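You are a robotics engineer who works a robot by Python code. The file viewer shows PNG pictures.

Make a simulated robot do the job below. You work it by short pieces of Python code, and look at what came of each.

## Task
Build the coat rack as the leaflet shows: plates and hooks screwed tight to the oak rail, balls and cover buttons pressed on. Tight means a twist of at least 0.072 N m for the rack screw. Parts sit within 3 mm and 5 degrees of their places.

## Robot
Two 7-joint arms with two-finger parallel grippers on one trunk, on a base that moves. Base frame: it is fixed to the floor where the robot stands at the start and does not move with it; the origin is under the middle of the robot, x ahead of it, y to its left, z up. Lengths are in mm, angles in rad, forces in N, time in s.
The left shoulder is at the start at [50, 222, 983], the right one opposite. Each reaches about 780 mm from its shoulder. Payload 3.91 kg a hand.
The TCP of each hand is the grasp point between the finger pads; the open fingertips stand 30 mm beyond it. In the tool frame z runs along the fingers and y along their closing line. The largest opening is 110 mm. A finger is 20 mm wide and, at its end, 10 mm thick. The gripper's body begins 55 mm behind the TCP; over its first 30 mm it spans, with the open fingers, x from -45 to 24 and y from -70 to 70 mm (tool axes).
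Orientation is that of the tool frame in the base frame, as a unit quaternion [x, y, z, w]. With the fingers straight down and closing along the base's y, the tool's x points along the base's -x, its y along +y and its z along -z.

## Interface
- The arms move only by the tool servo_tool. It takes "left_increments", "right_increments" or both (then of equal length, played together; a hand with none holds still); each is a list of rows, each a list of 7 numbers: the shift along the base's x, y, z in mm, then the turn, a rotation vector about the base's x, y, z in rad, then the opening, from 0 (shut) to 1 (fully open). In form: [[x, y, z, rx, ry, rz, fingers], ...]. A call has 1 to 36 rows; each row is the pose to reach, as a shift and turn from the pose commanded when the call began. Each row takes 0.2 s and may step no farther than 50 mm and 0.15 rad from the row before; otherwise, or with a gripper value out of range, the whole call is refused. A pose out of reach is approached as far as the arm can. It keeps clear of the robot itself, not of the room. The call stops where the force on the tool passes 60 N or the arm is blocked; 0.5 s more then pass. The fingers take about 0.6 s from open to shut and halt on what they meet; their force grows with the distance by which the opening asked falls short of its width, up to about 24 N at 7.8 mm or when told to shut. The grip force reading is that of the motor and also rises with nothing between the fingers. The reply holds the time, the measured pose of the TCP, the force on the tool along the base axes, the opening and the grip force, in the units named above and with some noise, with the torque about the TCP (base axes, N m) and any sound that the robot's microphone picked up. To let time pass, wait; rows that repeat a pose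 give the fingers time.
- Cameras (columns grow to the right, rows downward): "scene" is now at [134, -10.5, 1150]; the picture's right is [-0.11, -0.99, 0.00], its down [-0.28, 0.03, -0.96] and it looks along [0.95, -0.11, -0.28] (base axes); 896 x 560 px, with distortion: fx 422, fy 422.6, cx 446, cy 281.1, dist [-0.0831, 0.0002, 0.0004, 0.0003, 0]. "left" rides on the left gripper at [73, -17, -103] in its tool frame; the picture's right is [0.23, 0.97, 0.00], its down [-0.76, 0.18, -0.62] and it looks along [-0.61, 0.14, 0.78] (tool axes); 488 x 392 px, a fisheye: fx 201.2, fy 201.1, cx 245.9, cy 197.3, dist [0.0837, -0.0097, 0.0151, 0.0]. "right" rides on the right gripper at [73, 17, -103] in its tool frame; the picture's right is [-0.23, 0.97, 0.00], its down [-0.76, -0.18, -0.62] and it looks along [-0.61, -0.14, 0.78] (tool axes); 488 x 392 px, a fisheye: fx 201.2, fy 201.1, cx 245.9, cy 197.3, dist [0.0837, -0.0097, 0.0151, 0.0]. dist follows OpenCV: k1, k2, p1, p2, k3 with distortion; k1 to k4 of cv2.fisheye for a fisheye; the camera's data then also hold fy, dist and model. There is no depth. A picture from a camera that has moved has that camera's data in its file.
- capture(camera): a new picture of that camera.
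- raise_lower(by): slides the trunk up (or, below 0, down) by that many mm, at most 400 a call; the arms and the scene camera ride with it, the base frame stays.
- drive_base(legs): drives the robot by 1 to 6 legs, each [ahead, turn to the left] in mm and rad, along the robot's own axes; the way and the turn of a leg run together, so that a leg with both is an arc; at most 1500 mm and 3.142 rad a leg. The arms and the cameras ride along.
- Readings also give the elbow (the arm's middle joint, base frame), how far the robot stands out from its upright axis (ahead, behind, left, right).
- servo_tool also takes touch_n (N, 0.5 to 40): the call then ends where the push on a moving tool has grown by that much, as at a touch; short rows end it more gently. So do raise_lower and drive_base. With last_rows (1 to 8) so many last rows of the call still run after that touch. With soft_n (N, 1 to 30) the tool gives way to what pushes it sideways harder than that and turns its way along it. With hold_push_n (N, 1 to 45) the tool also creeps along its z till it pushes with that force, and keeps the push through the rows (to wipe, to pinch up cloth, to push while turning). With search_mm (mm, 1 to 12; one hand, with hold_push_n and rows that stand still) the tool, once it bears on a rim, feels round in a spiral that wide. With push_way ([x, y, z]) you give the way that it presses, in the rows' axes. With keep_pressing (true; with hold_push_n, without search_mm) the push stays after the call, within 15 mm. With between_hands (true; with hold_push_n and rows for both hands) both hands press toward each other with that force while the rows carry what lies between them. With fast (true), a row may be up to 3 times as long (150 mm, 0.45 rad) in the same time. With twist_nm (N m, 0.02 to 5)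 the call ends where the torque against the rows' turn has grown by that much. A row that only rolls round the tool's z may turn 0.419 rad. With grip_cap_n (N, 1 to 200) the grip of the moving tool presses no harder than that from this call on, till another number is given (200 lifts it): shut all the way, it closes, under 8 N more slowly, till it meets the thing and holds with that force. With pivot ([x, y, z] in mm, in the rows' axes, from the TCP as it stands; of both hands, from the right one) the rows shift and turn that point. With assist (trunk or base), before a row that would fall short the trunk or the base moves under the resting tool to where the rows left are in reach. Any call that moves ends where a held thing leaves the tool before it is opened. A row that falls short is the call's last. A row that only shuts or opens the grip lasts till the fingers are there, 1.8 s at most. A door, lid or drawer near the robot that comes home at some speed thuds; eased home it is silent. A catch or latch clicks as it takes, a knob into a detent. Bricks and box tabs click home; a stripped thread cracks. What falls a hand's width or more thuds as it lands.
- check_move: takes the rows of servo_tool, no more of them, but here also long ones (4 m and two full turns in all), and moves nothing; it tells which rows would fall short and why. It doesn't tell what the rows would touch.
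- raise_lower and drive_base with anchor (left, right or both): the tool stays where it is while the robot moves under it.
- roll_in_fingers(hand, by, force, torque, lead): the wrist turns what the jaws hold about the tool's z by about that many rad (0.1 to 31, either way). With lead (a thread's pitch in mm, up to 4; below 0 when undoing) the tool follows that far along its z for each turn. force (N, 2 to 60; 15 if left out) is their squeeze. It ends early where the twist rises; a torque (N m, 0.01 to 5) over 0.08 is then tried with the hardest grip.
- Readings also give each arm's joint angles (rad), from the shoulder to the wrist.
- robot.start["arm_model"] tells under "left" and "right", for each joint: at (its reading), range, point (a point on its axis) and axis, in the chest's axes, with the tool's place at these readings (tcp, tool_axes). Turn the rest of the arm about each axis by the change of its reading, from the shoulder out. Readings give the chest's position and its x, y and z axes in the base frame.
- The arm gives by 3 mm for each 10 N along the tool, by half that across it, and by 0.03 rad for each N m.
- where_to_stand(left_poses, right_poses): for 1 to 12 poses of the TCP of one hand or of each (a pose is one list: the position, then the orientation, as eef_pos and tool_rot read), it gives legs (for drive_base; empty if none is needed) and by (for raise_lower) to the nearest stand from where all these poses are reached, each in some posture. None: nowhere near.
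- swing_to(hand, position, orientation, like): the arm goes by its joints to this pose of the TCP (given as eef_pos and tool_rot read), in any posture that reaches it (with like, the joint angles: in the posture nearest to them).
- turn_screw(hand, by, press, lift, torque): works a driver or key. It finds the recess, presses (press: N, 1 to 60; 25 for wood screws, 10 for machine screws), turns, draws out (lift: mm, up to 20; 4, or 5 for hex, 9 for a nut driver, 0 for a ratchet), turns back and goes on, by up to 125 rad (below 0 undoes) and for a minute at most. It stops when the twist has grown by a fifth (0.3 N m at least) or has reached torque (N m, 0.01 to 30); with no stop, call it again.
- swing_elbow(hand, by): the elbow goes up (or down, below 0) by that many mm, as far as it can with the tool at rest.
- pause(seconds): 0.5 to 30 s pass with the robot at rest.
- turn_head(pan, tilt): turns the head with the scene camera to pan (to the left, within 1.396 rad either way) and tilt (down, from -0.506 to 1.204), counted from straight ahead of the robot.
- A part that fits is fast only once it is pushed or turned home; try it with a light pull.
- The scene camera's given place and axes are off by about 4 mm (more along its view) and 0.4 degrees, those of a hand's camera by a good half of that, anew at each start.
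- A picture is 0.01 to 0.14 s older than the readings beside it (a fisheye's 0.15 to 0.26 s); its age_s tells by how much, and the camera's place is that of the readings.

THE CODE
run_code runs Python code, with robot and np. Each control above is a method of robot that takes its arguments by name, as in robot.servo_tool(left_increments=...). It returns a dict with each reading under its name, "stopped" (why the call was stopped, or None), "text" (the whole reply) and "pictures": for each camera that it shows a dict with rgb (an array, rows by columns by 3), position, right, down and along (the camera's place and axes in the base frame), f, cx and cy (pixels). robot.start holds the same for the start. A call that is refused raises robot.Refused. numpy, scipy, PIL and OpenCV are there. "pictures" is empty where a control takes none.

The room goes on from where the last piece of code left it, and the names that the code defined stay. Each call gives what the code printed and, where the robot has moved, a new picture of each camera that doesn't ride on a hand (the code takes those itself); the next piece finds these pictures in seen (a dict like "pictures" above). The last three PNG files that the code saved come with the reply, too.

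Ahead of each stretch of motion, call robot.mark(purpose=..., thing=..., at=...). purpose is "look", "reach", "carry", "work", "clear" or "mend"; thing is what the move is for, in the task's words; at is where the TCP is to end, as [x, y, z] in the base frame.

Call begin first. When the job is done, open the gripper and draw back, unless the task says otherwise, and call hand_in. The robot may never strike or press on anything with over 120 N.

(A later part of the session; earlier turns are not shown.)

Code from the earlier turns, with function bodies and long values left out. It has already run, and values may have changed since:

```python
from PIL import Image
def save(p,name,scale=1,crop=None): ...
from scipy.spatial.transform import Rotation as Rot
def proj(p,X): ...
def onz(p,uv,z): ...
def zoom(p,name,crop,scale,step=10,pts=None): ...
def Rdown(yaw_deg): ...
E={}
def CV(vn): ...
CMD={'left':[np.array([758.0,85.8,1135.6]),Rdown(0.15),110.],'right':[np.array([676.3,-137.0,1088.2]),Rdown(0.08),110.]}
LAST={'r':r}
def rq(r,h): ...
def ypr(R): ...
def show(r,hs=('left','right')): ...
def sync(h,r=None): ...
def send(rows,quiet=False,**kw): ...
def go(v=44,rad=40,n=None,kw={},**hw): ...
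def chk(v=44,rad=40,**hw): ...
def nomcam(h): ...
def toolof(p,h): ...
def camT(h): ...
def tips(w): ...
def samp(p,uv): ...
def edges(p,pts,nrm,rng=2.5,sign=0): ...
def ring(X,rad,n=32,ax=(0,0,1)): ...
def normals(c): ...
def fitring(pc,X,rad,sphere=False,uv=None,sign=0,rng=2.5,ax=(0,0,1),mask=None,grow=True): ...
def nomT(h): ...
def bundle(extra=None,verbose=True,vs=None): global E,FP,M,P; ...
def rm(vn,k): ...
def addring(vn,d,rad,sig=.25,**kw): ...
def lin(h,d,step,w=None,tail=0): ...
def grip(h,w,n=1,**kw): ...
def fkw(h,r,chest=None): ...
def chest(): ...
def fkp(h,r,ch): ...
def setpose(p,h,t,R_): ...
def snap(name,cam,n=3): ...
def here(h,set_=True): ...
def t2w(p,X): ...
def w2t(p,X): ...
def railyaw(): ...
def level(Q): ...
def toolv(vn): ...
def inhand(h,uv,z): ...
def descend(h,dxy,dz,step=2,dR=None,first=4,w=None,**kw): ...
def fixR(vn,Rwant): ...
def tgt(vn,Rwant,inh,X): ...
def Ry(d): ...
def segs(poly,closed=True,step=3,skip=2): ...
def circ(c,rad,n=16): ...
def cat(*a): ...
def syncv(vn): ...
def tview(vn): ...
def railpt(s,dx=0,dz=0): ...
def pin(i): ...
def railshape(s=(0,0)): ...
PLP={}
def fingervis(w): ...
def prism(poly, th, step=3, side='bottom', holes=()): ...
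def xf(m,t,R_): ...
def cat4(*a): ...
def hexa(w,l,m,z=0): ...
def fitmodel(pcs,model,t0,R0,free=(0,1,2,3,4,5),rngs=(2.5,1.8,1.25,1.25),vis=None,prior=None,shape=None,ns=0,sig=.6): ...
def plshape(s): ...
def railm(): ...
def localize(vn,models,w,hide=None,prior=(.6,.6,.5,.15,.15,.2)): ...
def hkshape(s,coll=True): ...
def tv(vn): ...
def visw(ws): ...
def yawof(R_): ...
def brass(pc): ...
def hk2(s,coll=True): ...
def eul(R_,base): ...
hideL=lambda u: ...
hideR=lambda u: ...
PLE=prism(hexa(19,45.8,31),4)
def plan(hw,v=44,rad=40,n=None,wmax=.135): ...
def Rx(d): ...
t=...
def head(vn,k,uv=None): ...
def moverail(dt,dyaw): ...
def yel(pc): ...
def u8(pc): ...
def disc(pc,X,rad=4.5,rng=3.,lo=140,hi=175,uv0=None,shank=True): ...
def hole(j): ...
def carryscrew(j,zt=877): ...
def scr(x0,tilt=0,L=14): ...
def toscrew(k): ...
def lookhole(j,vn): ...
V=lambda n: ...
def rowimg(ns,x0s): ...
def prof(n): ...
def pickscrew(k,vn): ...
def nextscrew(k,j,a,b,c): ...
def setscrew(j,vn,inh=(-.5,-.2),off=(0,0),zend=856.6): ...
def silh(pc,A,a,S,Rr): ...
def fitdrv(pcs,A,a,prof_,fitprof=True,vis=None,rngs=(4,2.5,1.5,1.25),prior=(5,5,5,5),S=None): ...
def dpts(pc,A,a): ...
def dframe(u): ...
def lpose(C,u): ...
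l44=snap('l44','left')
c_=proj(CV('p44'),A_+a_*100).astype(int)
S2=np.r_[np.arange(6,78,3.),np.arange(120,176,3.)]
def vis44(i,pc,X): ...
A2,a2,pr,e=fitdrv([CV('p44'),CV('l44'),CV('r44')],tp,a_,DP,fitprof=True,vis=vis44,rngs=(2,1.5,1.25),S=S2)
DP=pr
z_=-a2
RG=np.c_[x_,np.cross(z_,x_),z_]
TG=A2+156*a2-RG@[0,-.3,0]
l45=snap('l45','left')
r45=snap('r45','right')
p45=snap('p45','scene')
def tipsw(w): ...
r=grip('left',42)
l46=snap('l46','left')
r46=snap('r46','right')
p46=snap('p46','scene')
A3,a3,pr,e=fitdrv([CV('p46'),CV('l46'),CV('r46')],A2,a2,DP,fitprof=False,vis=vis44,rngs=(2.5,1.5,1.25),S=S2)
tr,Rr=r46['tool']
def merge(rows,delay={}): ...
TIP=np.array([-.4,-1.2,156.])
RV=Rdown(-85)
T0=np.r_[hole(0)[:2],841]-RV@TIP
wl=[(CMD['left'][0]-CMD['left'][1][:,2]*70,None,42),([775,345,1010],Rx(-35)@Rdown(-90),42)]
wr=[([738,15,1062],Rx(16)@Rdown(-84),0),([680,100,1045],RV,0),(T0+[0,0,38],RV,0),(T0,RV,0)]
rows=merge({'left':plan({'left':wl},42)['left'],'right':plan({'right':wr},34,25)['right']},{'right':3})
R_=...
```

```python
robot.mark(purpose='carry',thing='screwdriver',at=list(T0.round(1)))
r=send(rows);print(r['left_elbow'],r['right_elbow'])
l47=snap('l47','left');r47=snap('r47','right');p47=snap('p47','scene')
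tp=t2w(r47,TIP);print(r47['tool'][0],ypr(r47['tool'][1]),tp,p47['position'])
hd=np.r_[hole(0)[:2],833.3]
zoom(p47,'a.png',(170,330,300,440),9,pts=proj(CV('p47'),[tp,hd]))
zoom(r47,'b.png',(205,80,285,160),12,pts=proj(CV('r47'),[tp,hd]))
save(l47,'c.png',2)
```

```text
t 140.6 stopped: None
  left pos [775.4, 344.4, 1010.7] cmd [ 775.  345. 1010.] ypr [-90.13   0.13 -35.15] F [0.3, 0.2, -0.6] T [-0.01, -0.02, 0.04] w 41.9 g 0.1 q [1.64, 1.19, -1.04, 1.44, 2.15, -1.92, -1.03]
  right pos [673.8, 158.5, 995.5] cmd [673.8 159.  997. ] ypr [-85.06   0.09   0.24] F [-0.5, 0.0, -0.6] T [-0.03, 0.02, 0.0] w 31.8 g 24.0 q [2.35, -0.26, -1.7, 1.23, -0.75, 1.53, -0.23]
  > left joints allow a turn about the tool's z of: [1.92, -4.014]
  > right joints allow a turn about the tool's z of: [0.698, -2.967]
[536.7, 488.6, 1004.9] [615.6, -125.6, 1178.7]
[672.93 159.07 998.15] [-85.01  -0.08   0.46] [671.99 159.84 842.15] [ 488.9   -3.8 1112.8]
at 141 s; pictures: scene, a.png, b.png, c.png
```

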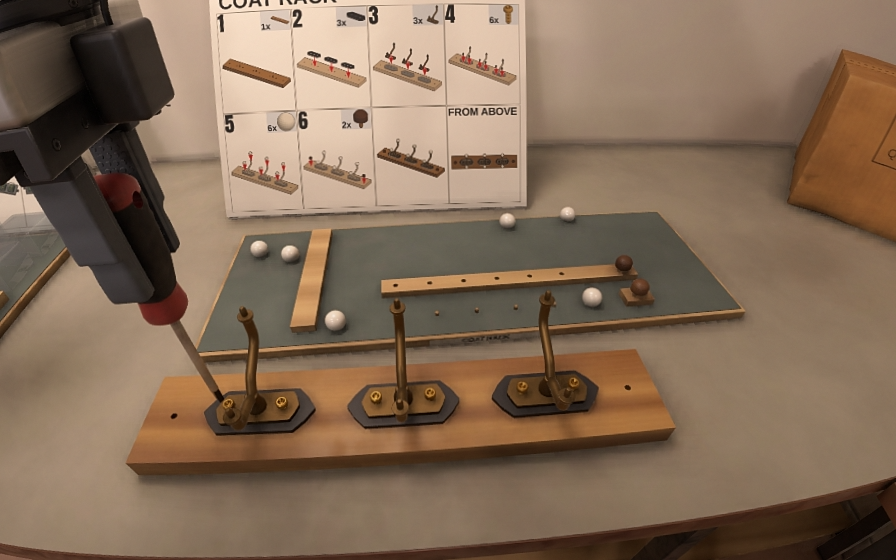

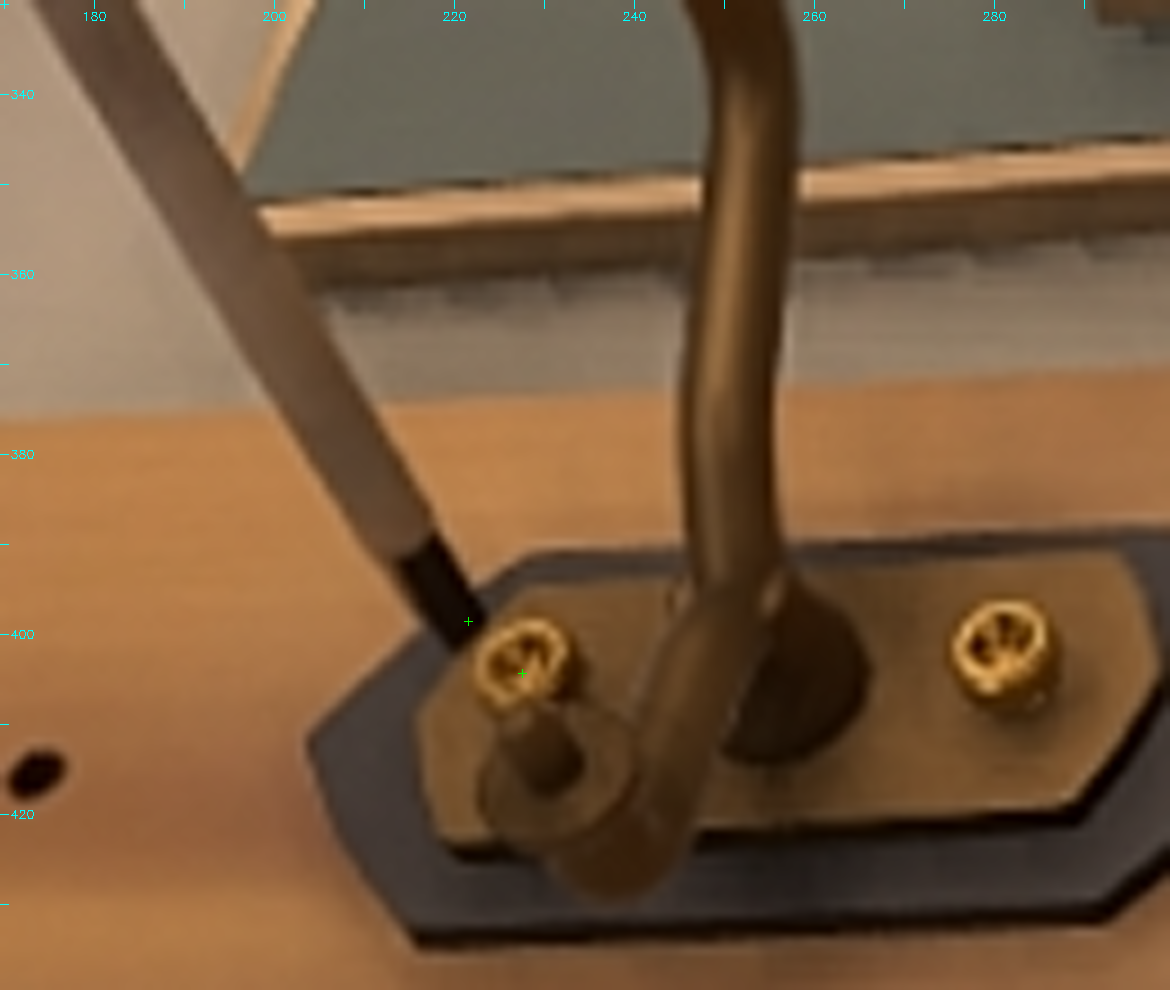

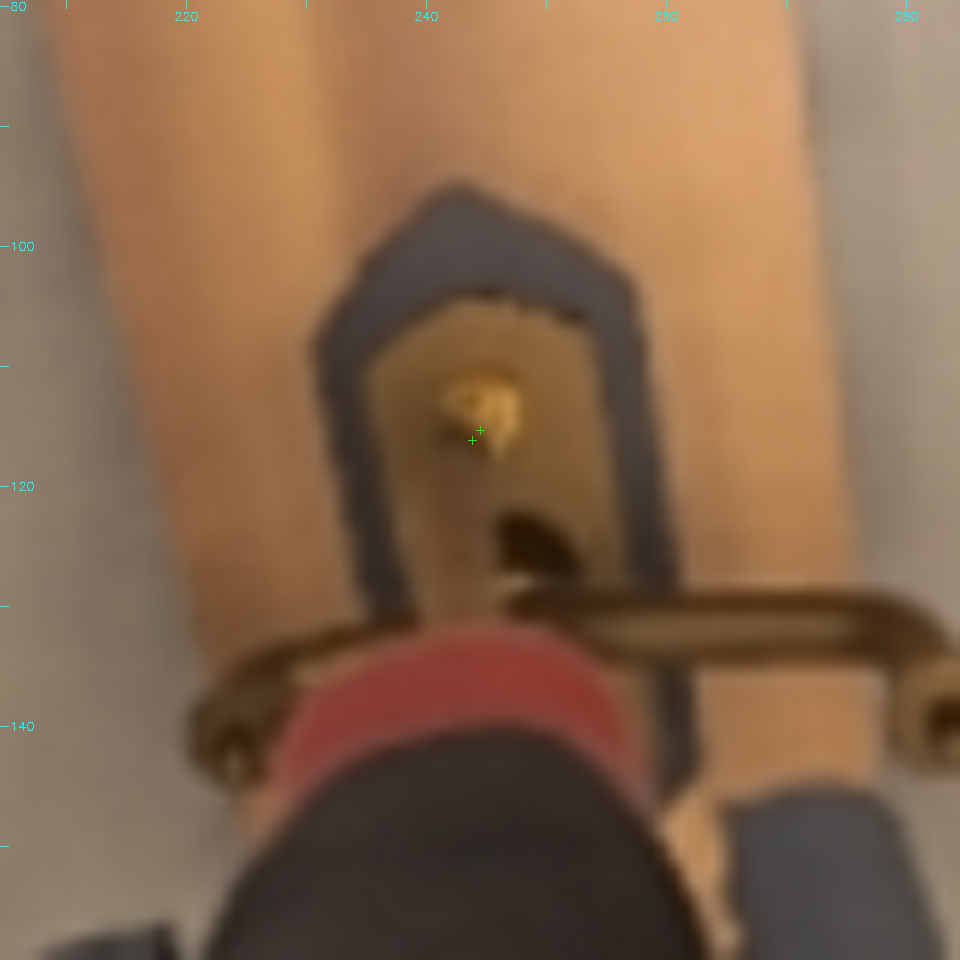

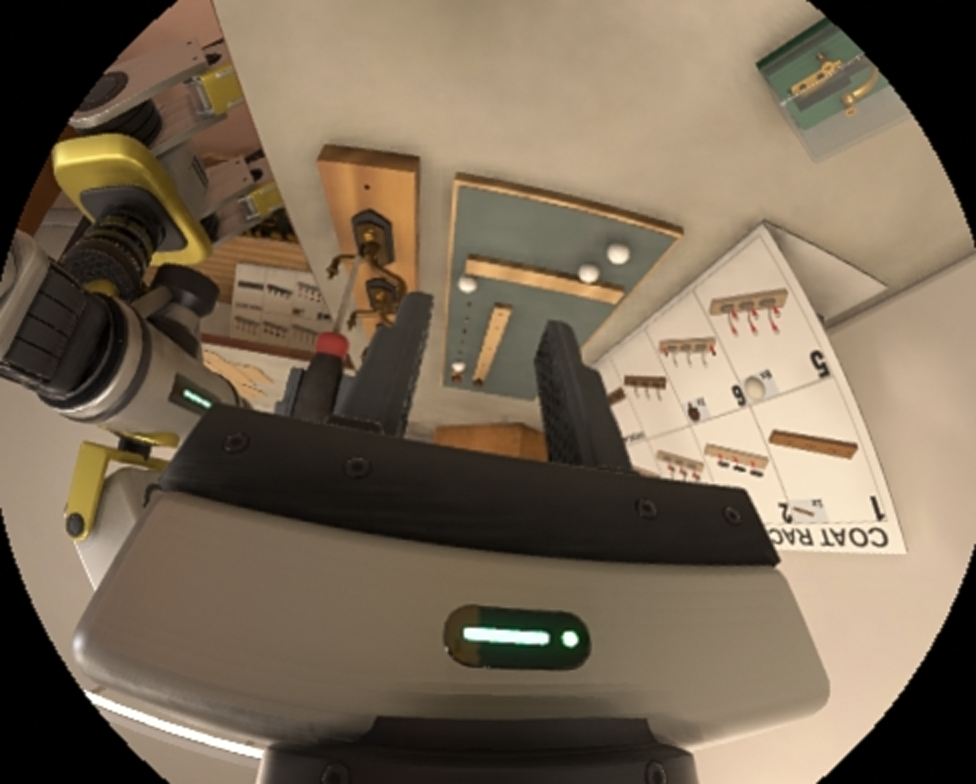

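```python
print(r['chest position'],r['chest axes'],r['trunk travel left (down, up)'],r47['given'][0])
X=localize('p47',[railm()]+[(PLE,)+PLP[i] for i in PLP],0,prior=(1,1,1,.2,.2,.2))
X=localize('r47',[railm()]+[(PLE,)+PLP[i] for i in PLP],32,hide=lambda u:(np.abs(u[:,0]-243)<22)&(u[:,1]>128),prior=(1,1,1.5,.2,.2,.2))
X=localize('l47',[railm(),(PLE,)+PLP[0]],42,prior=(1,1,1,.2,.2,.2))
tr,Rr=toolv('r47');tp=tr+Rr@TIP;print(tr,tp)
S4=np.arange(20,86,3.)
A4,a4,pr,e=fitdrv([CV('p47'),CV('l47')],tp,-Rr[:,2],DP,fitprof=False,rngs=(2.,1.5,1.25),S=S4,prior=(2,2,1,1));print(A4,a4*100,e,'in tool',(A4-tr)@Rr)
for vn in('p44','p47'):
    AA,aa=(A2,a2) if vn=='p44' else (A4,a4)
    ss=np.arange(5,30,.25);g=samp(CV(vn),proj(CV(vn),AA+ss[:,None]*aa)).sum(-1);k=np.argmax(np.diff(g));print(vn,'dark end at s',ss[k])
    ss=np.arange(75,100,.25);c3=samp(CV(vn),proj(CV(vn),AA+ss[:,None]*aa));k=np.argmax(np.diff(c3[:,0]-c3[:,1]));print(vn,'red start at s',ss[k])
for j in range(6):
    pc=CV('p47');uv,sc=disc(pc,np.r_[hole(j)[:2],831.7],lo=165,hi=195);print(j,uv,sc,onz(pc,uv,831.7)-hole(j))
zoom(p47,'a.png',(130,280,300,440),6,pts=dpts(CV('p47'),A4,a4))
zoom(l47,'b.png',(150,95,220,200),9,pts=dpts(CV('l47'),A4,a4))
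```

```text
[363.1, -0.6, 985.3] [[1.0, 0.0017, -0.0001], [-0.0017, 1.0, -0.0001], [0.0001, 0.0001, 1.0]] [-227.0, 255.0] [673.19 159.49 996.5 ]
p47 loc [ 0.28  0.11  0.1  -0.04 -0.1  -0.13] res 0.153 332
r47 loc [ 0.58  1.15 -0.61  0.08 -0.06 -0.1 ] res 0.149 106
l47 loc [-0.3  -0.45 -0.   -0.05  0.   -0.08] res 0.137 137
[672.35 157.93 998.76] [671.32 158.57 842.76]
[671.07 160.55 842.78] [-0.02 -1.45 99.99] 0.08009898985093858 in tool [  1.6   -1.27 156.  ]
p44 dark end at s 13.5
p44 red start at s 86.75
p47 dark end at s 9.75
p47 red start at s 84.5
0 [228.77 405.86] 0.494489245128355 [-0.8  -0.65  4.87]
1 [281.93 403.98] 0.5871990520846119 [-1.58 -0.58  4.87]
2 [375.68 398.47] 0.6217855150757604 [-0.78 -0.16  4.87]
3 [429.86 395.24] 0.5931139169241167 [-1.01 -0.19  4.87]
4 [521.4  388.81] 0.5230283136722793 [-1.42  0.21  4.87]
5 [572.07 383.59] 0.21910147656776913 [-0.25  0.55  4.87]
at 141 s; pictures: a.png, b.png
```

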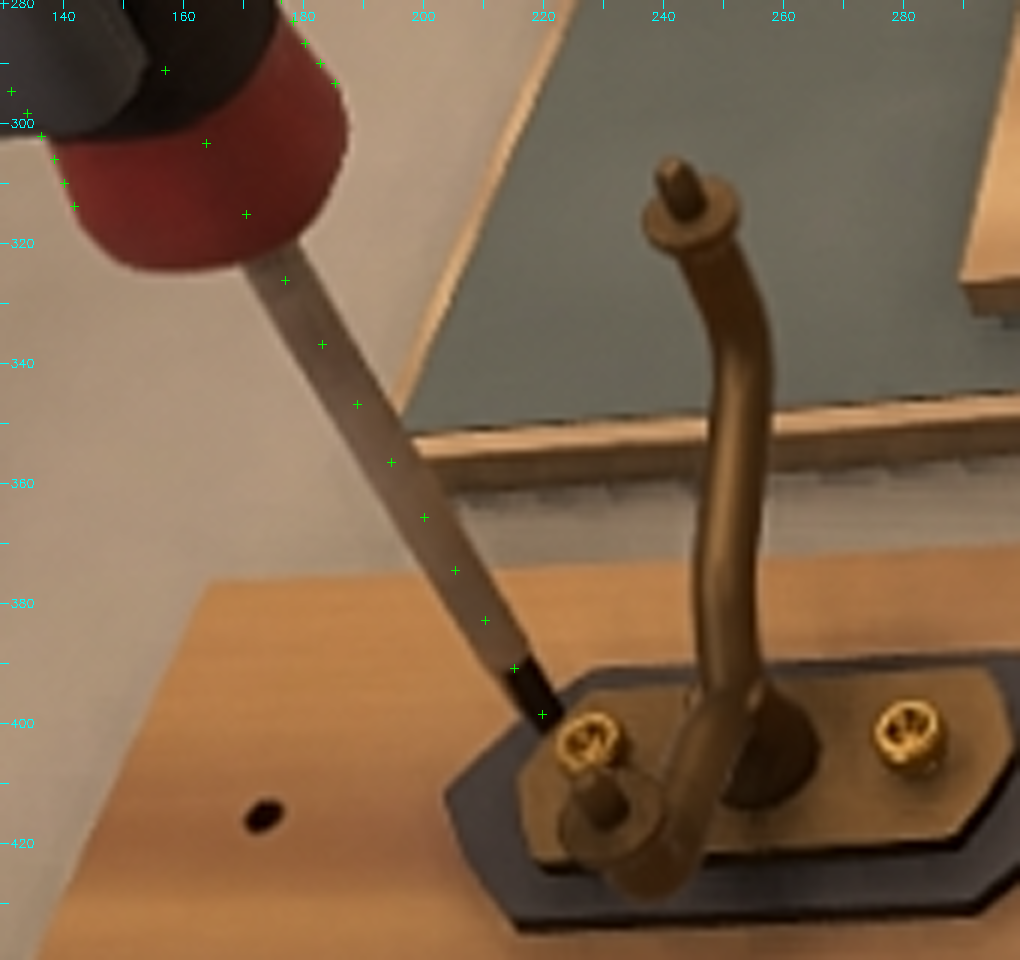

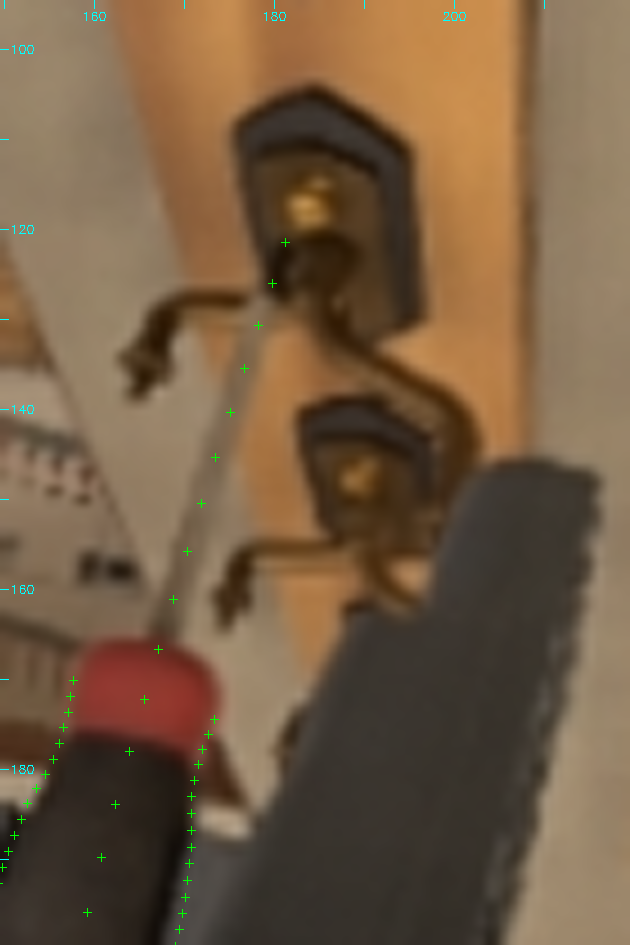

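```python
robot.mark(purpose='work',thing='screw',at=[673.8,158.5,988])
rv=np.radians([-.65,0,0])
r=send({'right':np.array([np.r_[.8,0,-.9,rv*.7,0],np.r_[1.2,0,-1.3,rv,0]])})
p48=snap('p48','scene');E['p48']=E['p47']
A5,a5,pr,e=fitdrv([CV('p48')],A4+[1.2,-1.8,-1.3],np.array([0,0,1.]),DP,fitprof=False,rngs=(2.,1.5,1.25),S=S4,prior=(1,1,1,1));print(A5,a5*100,e)
zoom(p48,'a.png',(170,330,300,440),7,pts=proj(CV('p48'),[A5,hd]))
```

```text
t 141.1 stopped: None
  right pos [674.7, 157.7, 996.0] cmd [675.  159.  995.7] ypr [-85.06  -0.02  -0.49] F [0.6, -1.0, -1.0] T [-0.02, 0.0, 0.0] w 31.8 g 24.0 q [2.34, -0.27, -1.71, 1.21, -0.75, 1.55, -0.24]
  > right joints allow a turn about the tool's z of: [0.698, -2.967]
[672.93 157.87 841.48] [ -0.11   0.17 100.  ] 0.07321826638951219
at 141 s; pictures: scene, a.png
```

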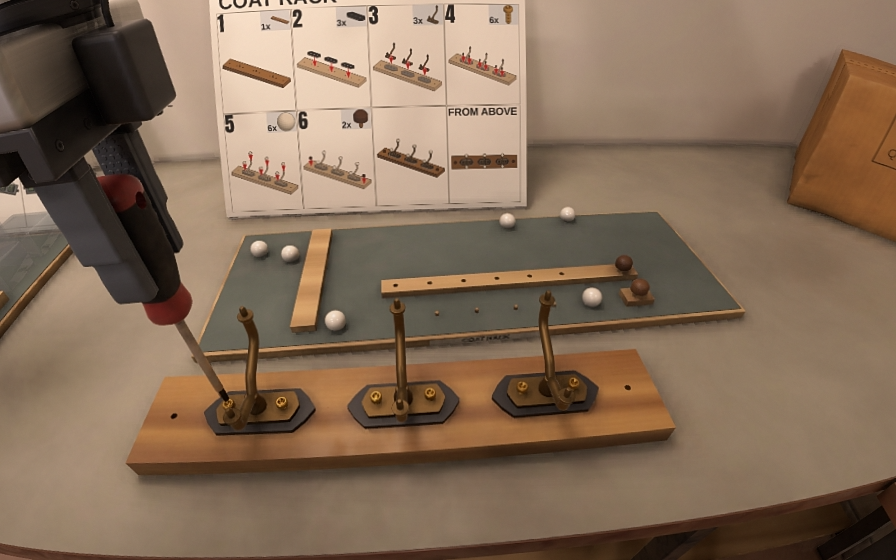

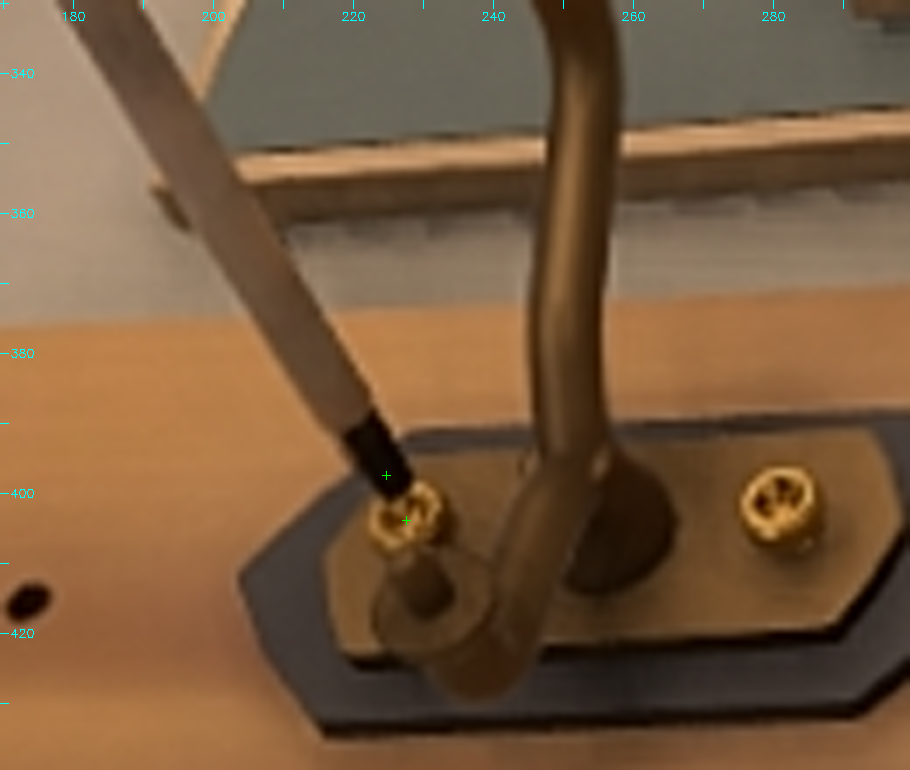

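```python
r=robot.turn_screw(hand='right',by=60,press=12,torque=0.12);LAST['r']=r
print(r['text']);print([k for k in r if k not in robot.start])
t,R_=here('right');print(t,ypr(R_),t+R_@TIP)
p49=snap('p49','scene');r49=snap('r49','right');l49=snap('l49','left')
zoom(p49,'a.png',(170,330,330,440),8,pts=proj(CV('p49'),[hd]))
```

```text
Traceback (most recent call last):
  File "code80", line 2, in <module>
    r=robot.turn_screw(hand='right',by=60,press=12,torque=0.12);LAST['r']=r
Refused: null is not a number from 0 to 20
at 141 s; pictures: none, as the robot has not moved
```

```python
r=robot.turn_screw(hand='right',by=60,press=12,lift=4,torque=0.12);LAST['r']=r
print(r['text']);print([k for k in r if k not in robot.start])
t,R_=here('right');print(t,ypr(R_),t+R_@TIP)
p49=snap('p49','scene');r49=snap('r49','right');l49=snap('l49','left')
zoom(p49,'a.png',(170,330,330,440),8,pts=proj(CV('p49'),[hd]))
```

```text
clock: 161.7
left_eef_pos: [775.1, 344.4, 1011.0]
left_tool_rot: [0.675, 0.673, -0.214, 0.213]
left_wrist_force: [-0.2, -0.8, -0.5]
left_wrist_torque: [0.01, 0.0, -0.07]
left_gripper_width: 41.9
left_gripper_force: 0.1
left_joint angles: [1.646, 1.19, -1.042, 1.442, 2.155, -1.925, -1.028]
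left_elbow: [536.7, 488.6, 1004.9]
right_eef_pos: [676.7, 158.2, 986.3]
right_tool_rot: [0.994, -0.107, -0.014, 0.003]
right_wrist_force: [-0.8, -0.4, 1.8]
right_wrist_torque: [0.02, 0.03, 0.01]
right_gripper_width: 31.8
right_gripper_force: 24.0
right_joint angles: [2.548, -0.335, -1.993, 1.211, -0.391, 1.41, 1.424]
right_elbow: [578.5, -107.7, 1207.2]
the right forearm leant on something, up to 62 N
trunk travel left (down, up): [-228.0, 255.0]
robot x, y, heading: [361.9, -1.3, 0.002]
stands out: [468.0, 293.0, 554.0, 293.0]
chest position: [363.0, -0.6, 985.3]
chest axes: [[1.0, 0.0017, 0.0001], [-0.0017, 1.0, 0.0], [-0.0001, 0.0, 1.0]]
head pan, tilt: [-0.019, 0.656]
hardest press of base, trunk or arm so far: 61 N
stops so far: 1
stopped: the arm was blocked; the commanded pose is now the measured one
turned: 0.0
['the right forearm leant on something, up to 62 N', 'hardest press of base, trunk or arm so far', 'stops so far', 'turned']
[676.91 158.49 993.59] [167.66   1.58  -0.12] [672.47 159.43 837.65]
at 162 s; hardest press of base, trunk or arm so far: 61 N; pictures: scene, a.png
```

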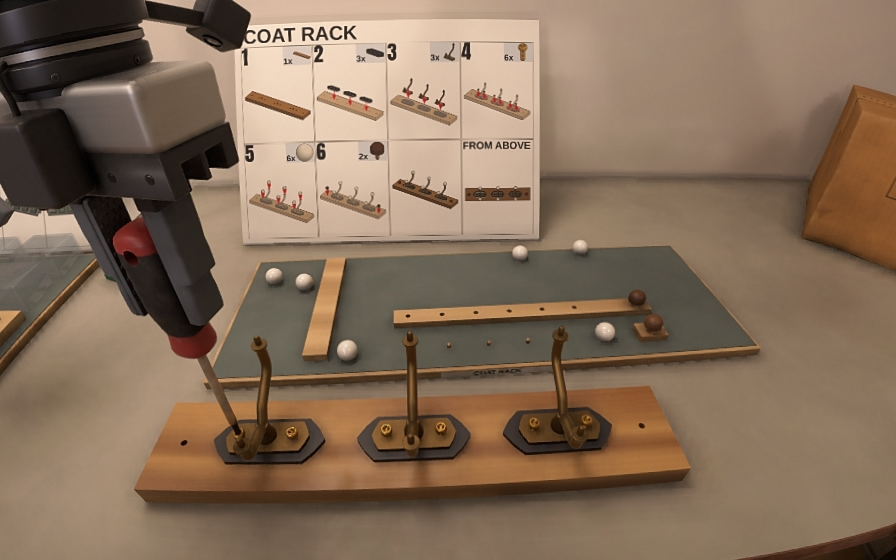

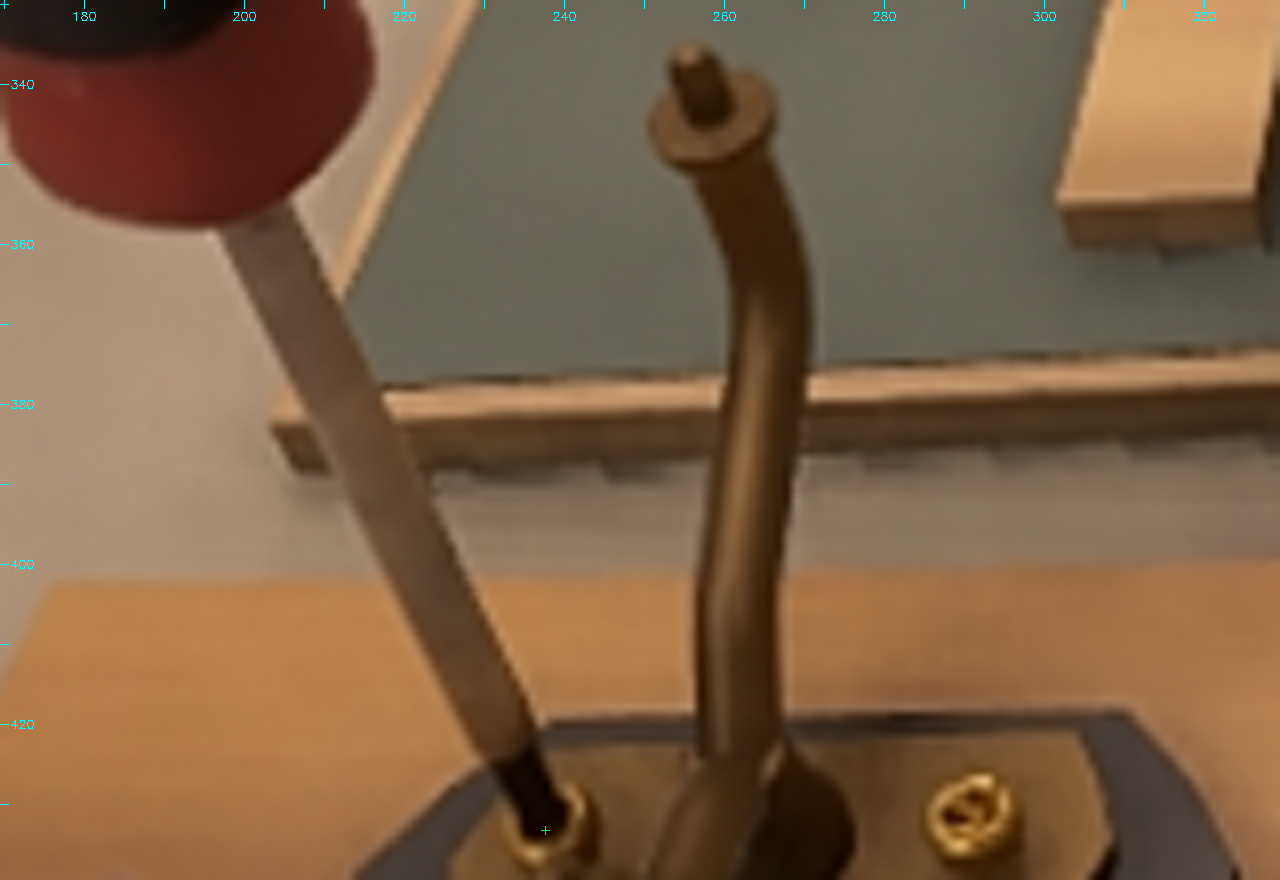

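```python
robot.mark(purpose='mend',thing='screwdriver',at=[676.7,158.2,986.3])
r=robot.swing_elbow(hand='right',by=-70);LAST['r']=r
print(r['text'])
p50=snap('p50','scene');print(p50['position'])
```

```text
clock: 162.9
left_eef_pos: [775.3, 344.4, 1010.6]
left_tool_rot: [0.675, 0.673, -0.214, 0.213]
left_wrist_force: [-0.2, 0.7, -0.2]
left_wrist_torque: [0.01, -0.04, 0.01]
left_gripper_width: 41.9
left_gripper_force: 0.0
left_joint angles: [1.644, 1.19, -1.044, 1.443, 2.155, -1.923, -1.028]
left_elbow: [536.7, 488.6, 1004.9]
right_eef_pos: [676.8, 158.3, 986.4]
right_tool_rot: [0.994, -0.106, -0.012, 0.005]
right_wrist_force: [0.5, 0.3, -0.8]
right_wrist_torque: [-0.01, 0.02, 0.03]
right_gripper_width: 31.8
right_gripper_force: 24.0
right_joint angles: [2.135, -0.264, -1.504, 1.213, -1.005, 1.681, 1.742]
right_elbow: [653.1, -125.0, 1138.4]
the right forearm leant on something, up to 22 N
trunk travel left (down, up): [-228.0, 255.0]
robot x, y, heading: [361.9, -1.3, 0.002]
stands out: [468.0, 293.0, 554.0, 293.0]
chest position: [363.1, -0.6, 985.4]
chest axes: [[1.0, 0.0017, 0.0], [-0.0017, 1.0, 0.0], [0.0, 0.0, 1.0]]
head pan, tilt: [-0.049, 0.719]
hardest press of base, trunk or arm so far: 61 N
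stops so far: 1
[ 488.9   -3.9 1112.9]
at 163 s; hardest press of base, trunk or arm so far: 61 N; pictures: scene
```

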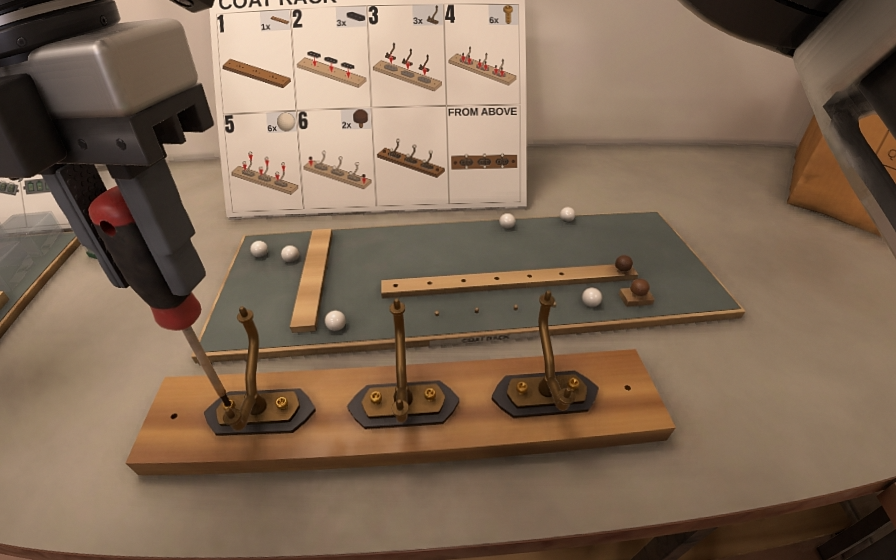

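```python
t,R_=here('right');print(t,ypr(R_),t+R_@TIP)
robot.mark(purpose='mend',thing='screwdriver',at=[674,158,999])
Rn=Rdown(ypr(R_)[0]);Tn=t+R_@TIP+[0,0,12]-Rn@TIP
rv=Rot.from_matrix(Rn@R_.T).as_rotvec()
r=send({'right':np.array([np.r_[0,0,5,0,0,0,0],np.r_[(Tn-t)*[.6,.6,.85],rv*.6,0],np.r_[Tn-t,rv,0]])})
r=robot.raise_lower(by=150,anchor='right');LAST['r']=r;print(r['text'])
p51=snap('p51','scene');print(p51['position']);t,R_=here('right');print(t,ypr(R_),t+R_@TIP)
def rollchk():
    for sg in(1,-1):
        q7=LAST['r']['right_joint angles'][6];tot=(2.9-q7) if sg>0 else (-2.9-q7)
        print(sg,round(tot,2),robot.check_move(right_increments=[[0,0,0,0,0,-a,0] for a in np.linspace(0,tot,14)[1:]])['text'])
rollchk()
```

```text
[676.31 158.27 988.19] [167.79   1.41  -0.33] [672.34 158.62 832.23]
t 163.9 stopped: None
  right pos [674.0, 158.2, 999.2] cmd [ 672.5  157.4 1000.2] ypr [168.18   0.09   0.24] F [-0.4, 1.0, -0.7] T [-0.04, 0.0, 0.04] w 31.8 g 23.8 q [2.17, -0.26, -1.49, 1.22, -1.0, 1.68, 1.74]
  > right joints allow a turn about the tool's z of: [1.396, -4.887]
  > hardest press of base, trunk or arm so far: 61 N
  > stops so far: 1
clock: 166.6
left_eef_pos: [774.3, 344.8, 1159.8]
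left_tool_rot: [0.674, 0.674, -0.215, 0.213]
left_wrist_force: [0.1, -0.3, 0.4]
left_wrist_torque: [0.0, -0.04, 0.03]
left_gripper_width: 41.9
left_gripper_force: 0.0
left_joint angles: [1.662, 1.19, -1.061, 1.44, 2.161, -1.925, -1.028]
left_elbow: [536.8, 492.8, 1152.3]
right_eef_pos: [672.9, 158.1, 999.4]
right_tool_rot: [0.995, -0.103, -0.001, -0.002]
right_wrist_force: [0.3, 0.4, -0.8]
right_wrist_torque: [0.02, 0.03, 0.0]
right_gripper_width: 31.8
right_gripper_force: 24.5
right_joint angles: [1.946, -0.253, -1.714, 1.461, -1.175, 1.382, 1.859]
right_elbow: [677.1, -127.8, 1235.0]
trunk travel left (down, up): [-378.0, 105.0]
robot x, y, heading: [361.9, -1.3, 0.002]
stands out: [468.0, 293.0, 554.0, 293.0]
chest position: [363.7, -0.8, 1132.3]
chest axes: [[1.0, 0.0017, 0.0], [-0.0017, 1.0, 0.0], [0.0, 0.0, 1.0]]
head pan, tilt: [-0.049, 0.719]
hardest press of base, trunk or arm so far: 61 N
stops so far: 1
[ 488.9   -3.8 1260.1]
[672.78 157.68 999.23] [168.15   0.13   0.24] [672.27 159.59 843.23]
1 1.04 every row is in reach
-1 -4.76 every row is in reach
at 167 s; hardest press of base, trunk or arm so far: 61 N; pictures: scene
```

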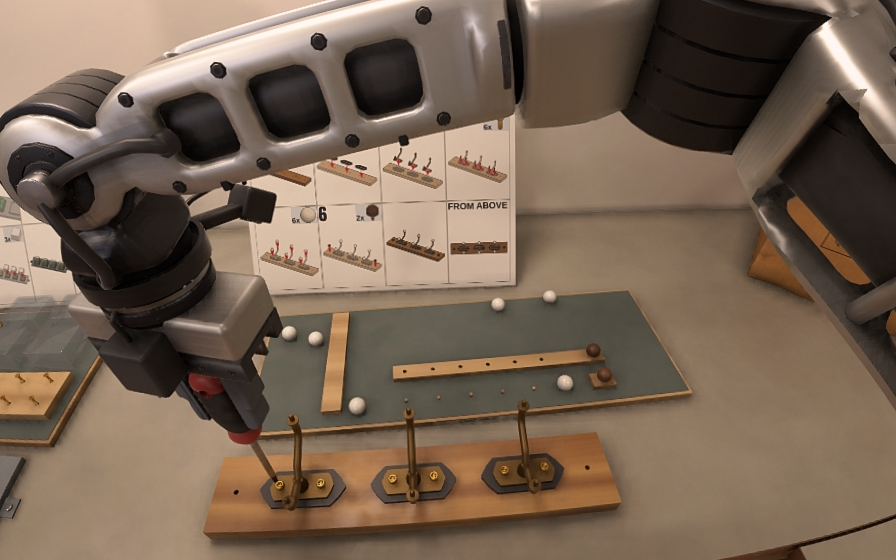

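```python
import inspect
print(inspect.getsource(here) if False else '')
t,R=here('right')
print(t,ypr(R))
print(t+R@np.array(TIP), hole(0))
p=snap('s_a','scene'); p2=snap('r_a','right')
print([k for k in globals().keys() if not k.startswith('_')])
```

```text
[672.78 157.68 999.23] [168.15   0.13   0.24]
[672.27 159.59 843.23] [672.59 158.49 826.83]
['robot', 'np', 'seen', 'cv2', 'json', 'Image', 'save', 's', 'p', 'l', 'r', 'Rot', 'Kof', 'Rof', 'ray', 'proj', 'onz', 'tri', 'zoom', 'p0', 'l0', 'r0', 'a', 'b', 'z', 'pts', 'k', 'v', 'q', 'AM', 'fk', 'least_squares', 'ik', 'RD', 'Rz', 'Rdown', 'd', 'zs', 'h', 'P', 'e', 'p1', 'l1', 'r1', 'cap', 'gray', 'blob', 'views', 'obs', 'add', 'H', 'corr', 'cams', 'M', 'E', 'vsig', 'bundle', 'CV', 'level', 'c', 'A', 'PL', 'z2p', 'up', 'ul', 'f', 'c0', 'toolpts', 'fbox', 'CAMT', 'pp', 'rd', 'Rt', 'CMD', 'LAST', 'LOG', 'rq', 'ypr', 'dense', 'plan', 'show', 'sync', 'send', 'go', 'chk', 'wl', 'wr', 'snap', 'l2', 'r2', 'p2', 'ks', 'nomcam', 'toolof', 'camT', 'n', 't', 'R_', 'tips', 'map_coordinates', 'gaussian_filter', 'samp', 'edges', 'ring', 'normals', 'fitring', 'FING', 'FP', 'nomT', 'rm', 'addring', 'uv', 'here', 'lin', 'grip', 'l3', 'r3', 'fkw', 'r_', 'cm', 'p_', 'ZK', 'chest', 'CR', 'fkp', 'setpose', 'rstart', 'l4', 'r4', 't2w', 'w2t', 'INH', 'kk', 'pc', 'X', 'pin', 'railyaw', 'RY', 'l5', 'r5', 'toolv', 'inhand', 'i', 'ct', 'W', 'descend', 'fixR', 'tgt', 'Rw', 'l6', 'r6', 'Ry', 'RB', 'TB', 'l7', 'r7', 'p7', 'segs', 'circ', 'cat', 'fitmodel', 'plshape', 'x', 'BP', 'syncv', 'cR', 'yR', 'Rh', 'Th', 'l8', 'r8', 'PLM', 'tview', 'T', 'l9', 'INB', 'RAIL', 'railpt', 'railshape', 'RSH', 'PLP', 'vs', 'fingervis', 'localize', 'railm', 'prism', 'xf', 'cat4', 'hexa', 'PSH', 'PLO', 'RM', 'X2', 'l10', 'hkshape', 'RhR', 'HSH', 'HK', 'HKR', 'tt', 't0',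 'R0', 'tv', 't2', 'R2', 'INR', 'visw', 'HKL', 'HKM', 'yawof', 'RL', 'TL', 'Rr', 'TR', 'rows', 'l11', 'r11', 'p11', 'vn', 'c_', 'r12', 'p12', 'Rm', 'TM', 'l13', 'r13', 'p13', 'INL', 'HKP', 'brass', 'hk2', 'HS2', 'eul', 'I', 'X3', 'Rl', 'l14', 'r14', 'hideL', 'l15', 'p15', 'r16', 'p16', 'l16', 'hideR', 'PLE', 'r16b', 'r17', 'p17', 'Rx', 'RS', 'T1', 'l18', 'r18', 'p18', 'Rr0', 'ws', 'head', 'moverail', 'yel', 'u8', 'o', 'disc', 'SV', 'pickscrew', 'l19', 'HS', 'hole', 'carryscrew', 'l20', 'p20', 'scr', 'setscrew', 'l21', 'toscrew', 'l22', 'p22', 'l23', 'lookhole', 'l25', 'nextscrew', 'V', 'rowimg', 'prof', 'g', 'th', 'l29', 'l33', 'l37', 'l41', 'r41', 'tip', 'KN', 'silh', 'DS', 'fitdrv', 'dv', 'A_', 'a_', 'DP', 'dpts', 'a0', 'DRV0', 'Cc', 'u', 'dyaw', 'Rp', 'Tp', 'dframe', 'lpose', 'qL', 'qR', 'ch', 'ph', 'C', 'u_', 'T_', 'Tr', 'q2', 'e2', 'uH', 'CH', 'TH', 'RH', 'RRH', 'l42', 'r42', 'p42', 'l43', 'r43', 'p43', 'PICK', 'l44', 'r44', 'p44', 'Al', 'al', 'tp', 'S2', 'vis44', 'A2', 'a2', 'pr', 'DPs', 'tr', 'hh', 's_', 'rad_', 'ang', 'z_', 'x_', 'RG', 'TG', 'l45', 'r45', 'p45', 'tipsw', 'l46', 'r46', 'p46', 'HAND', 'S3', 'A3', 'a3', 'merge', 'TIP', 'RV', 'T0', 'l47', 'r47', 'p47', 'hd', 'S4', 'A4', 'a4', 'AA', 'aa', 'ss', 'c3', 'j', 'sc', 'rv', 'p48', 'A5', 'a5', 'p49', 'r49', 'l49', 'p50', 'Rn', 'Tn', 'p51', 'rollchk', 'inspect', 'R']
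at 167 s; hardest press of base, trunk or arm so far: 61 N; pictures: none, as the robot has not moved
```

```python
tipw=t+R@np.array(TIP)
pc=CV('s_a')
uv=proj(pc,tipw); print(uv)
uvh=proj(pc,np.array([672.59,158.49,833.5])); print(uvh)
zoom(p,'a.png',(int(uv[0])-60,int(uv[1])-60,int(uv[0])+60,int(uv[1])+40),8)
pc2=CV('r_a'); uv2=proj(pc2,tipw); print(uv2,proj(pc2,np.array([672.59,158.49,833.5])))
zoom(p2,'b.png',(int(uv2[0])-40,int(uv2[1])-45,int(uv2[0])+40,int(uv2[1])+35),10)
save(p['rgb'],'c.png') if False else Image.fromarray(p['rgb']).save('c.png')
```

```text
[275.29 481.22]
[279.14 484.98]
[243.88 116.23] [244.59 113.62]
at 167 s; hardest press of base, trunk or arm so far: 61 N; pictures: a.png, b.png, c.png
```

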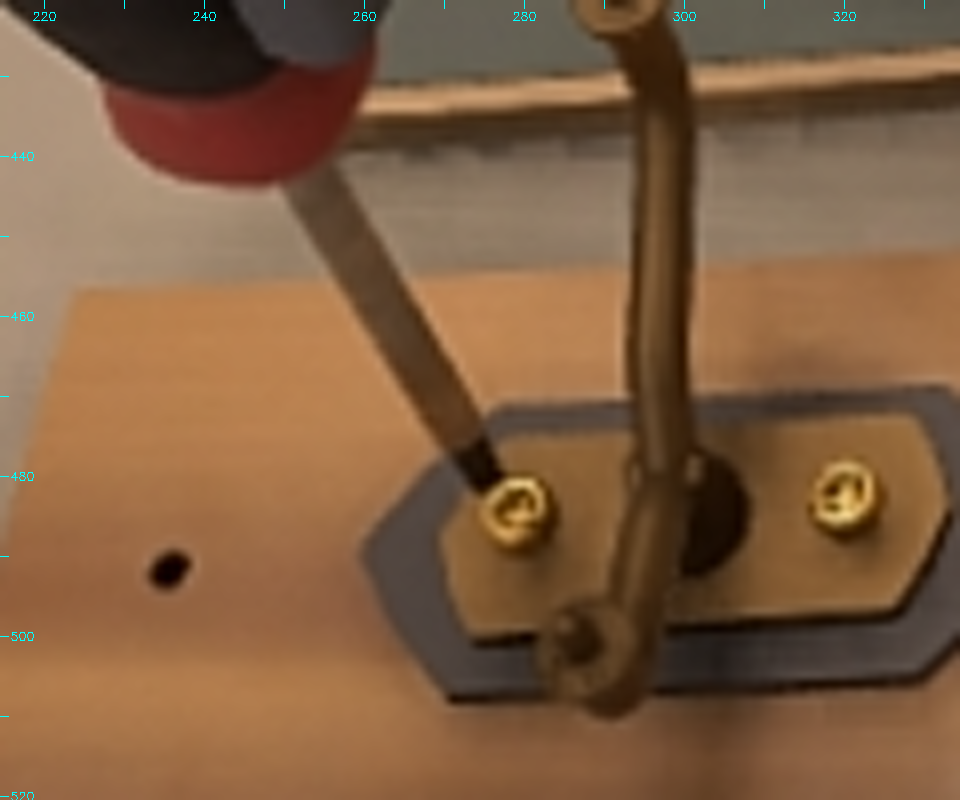

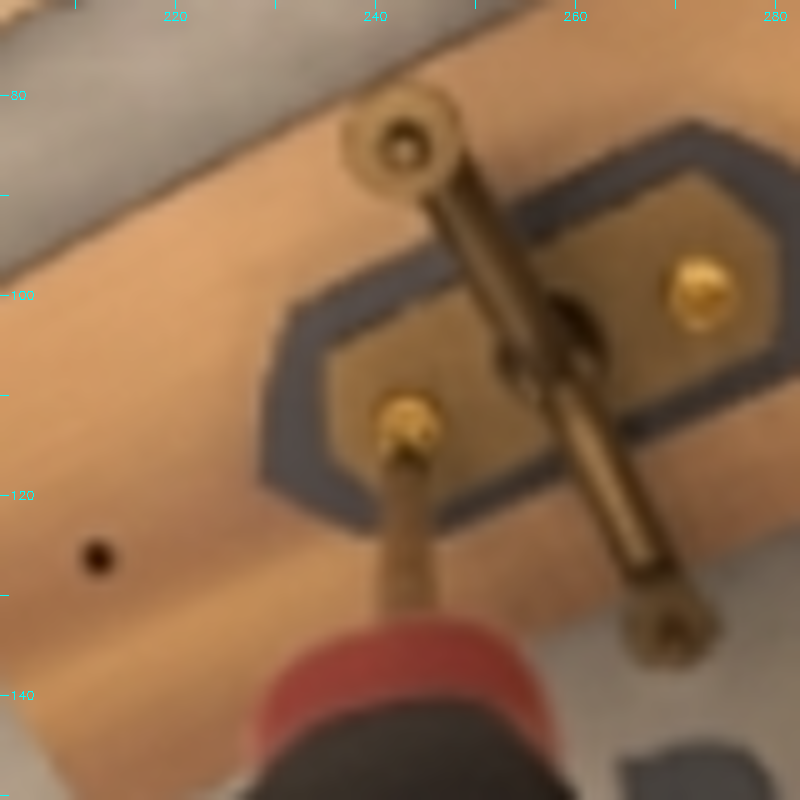

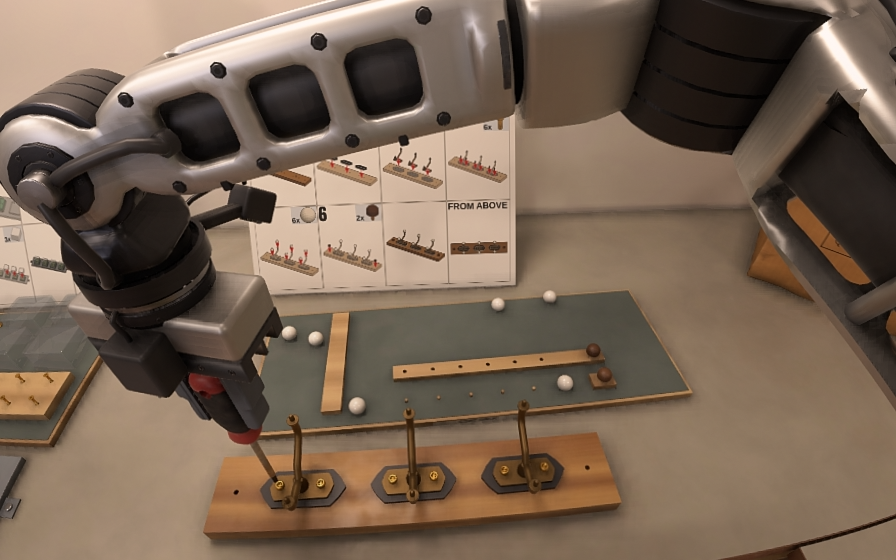

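```python
hj=hole(0)
Tn=np.array([hj[0],hj[1],839.8])-R@np.array(TIP)
robot.mark(purpose='work',thing='rack screw',at=[float(x) for x in Tn])
print(Tn-t)
r=go(20,0.5,right=[(Tn,R,0)])
print(here('right')[0])
r=robot.turn_screw(hand='right',by=60,press=12,lift=4,torque=0.11)
LAST['r']=r
print(r['text'])
t,R=here('right'); print(t,ypr(R),t+R@np.array(TIP))
```

```text
[ 0.33 -1.11 -3.43]
t 167.3 stopped: None
  right pos [674.8, 156.4, 996.5] cmd [673.1 156.6 995.8] ypr [168.18   0.09   0.24] F [1.1, -0.1, -0.5] T [-0.01, 0.01, 0.02] w 31.8 g 23.9 q [1.94, -0.25, -1.72, 1.47, -1.18, 1.38, 1.86]
  > right joints allow a turn about the tool's z of: [1.222, -4.887]
  > hardest press of base, trunk or arm so far: 61 N
  > stops so far: 1
[673.81 155.61 996.97]
clock: 240.7
left_eef_pos: [775.3, 344.4, 1160.4]
left_tool_rot: [0.674, 0.674, -0.214, 0.214]
left_wrist_force: [0.3, 0.8, 0.3]
left_wrist_torque: [0.01, 0.01, -0.02]
left_gripper_width: 41.9
left_gripper_force: 0.0
left_joint angles: [1.665, 1.187, -1.059, 1.436, 2.161, -1.927, -1.026]
left_elbow: [541.7, 490.5, 1152.8]
right_eef_pos: [670.6, 161.6, 981.2]
right_tool_rot: [0.96, -0.282, 0.002, -0.006]
right_wrist_force: [-0.1, -0.2, -1.4]
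right_wrist_torque: [-0.01, -0.03, 0.02]
right_gripper_width: 31.8
right_gripper_force: 24.0
right_joint angles: [1.88, -0.26, -1.702, 1.477, -1.26, 1.386, 2.264]
right_elbow: [685.3, -126.9, 1217.5]
trunk travel left (down, up): [-375.0, 107.0]
robot x, y, heading: [361.9, -1.4, 0.002]
stands out: [468.0, 293.0, 553.0, 293.0]
chest position: [363.8, -1.0, 1132.0]
chest axes: [[1.0, 0.0016, -0.0002], [-0.0016, 1.0, 0.0001], [0.0002, -0.0001, 1.0]]
head pan, tilt: [-0.049, 0.719]
hardest press of base, trunk or arm so far: 61 N
stops so far: 1
turned: 5.306
stopped: the bit has left its recess
[670.09 160.93 982.76] [147.26  -0.56   0.65] [671.93 163.93 826.79]
at 241 s; hardest press of base, trunk or arm so far: 61 N; pictures: scene
```

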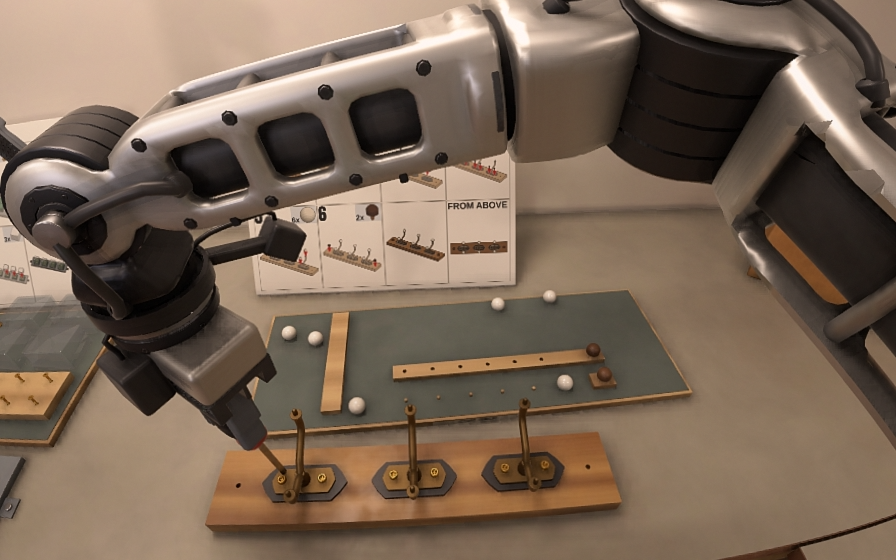

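```python
p=snap('s_b','scene'); p2=snap('r_b','right')
zoom(p,'a.png',(190,370,370,540),5)
zoom(p2,'b.png',(170,50,330,220),6)
Image.fromarray(p2['rgb']).resize((976,784)).save('c.png')
```

```text
at 241 s; hardest press of base, trunk or arm so far: 61 N; pictures: a.png, b.png, c.png
```

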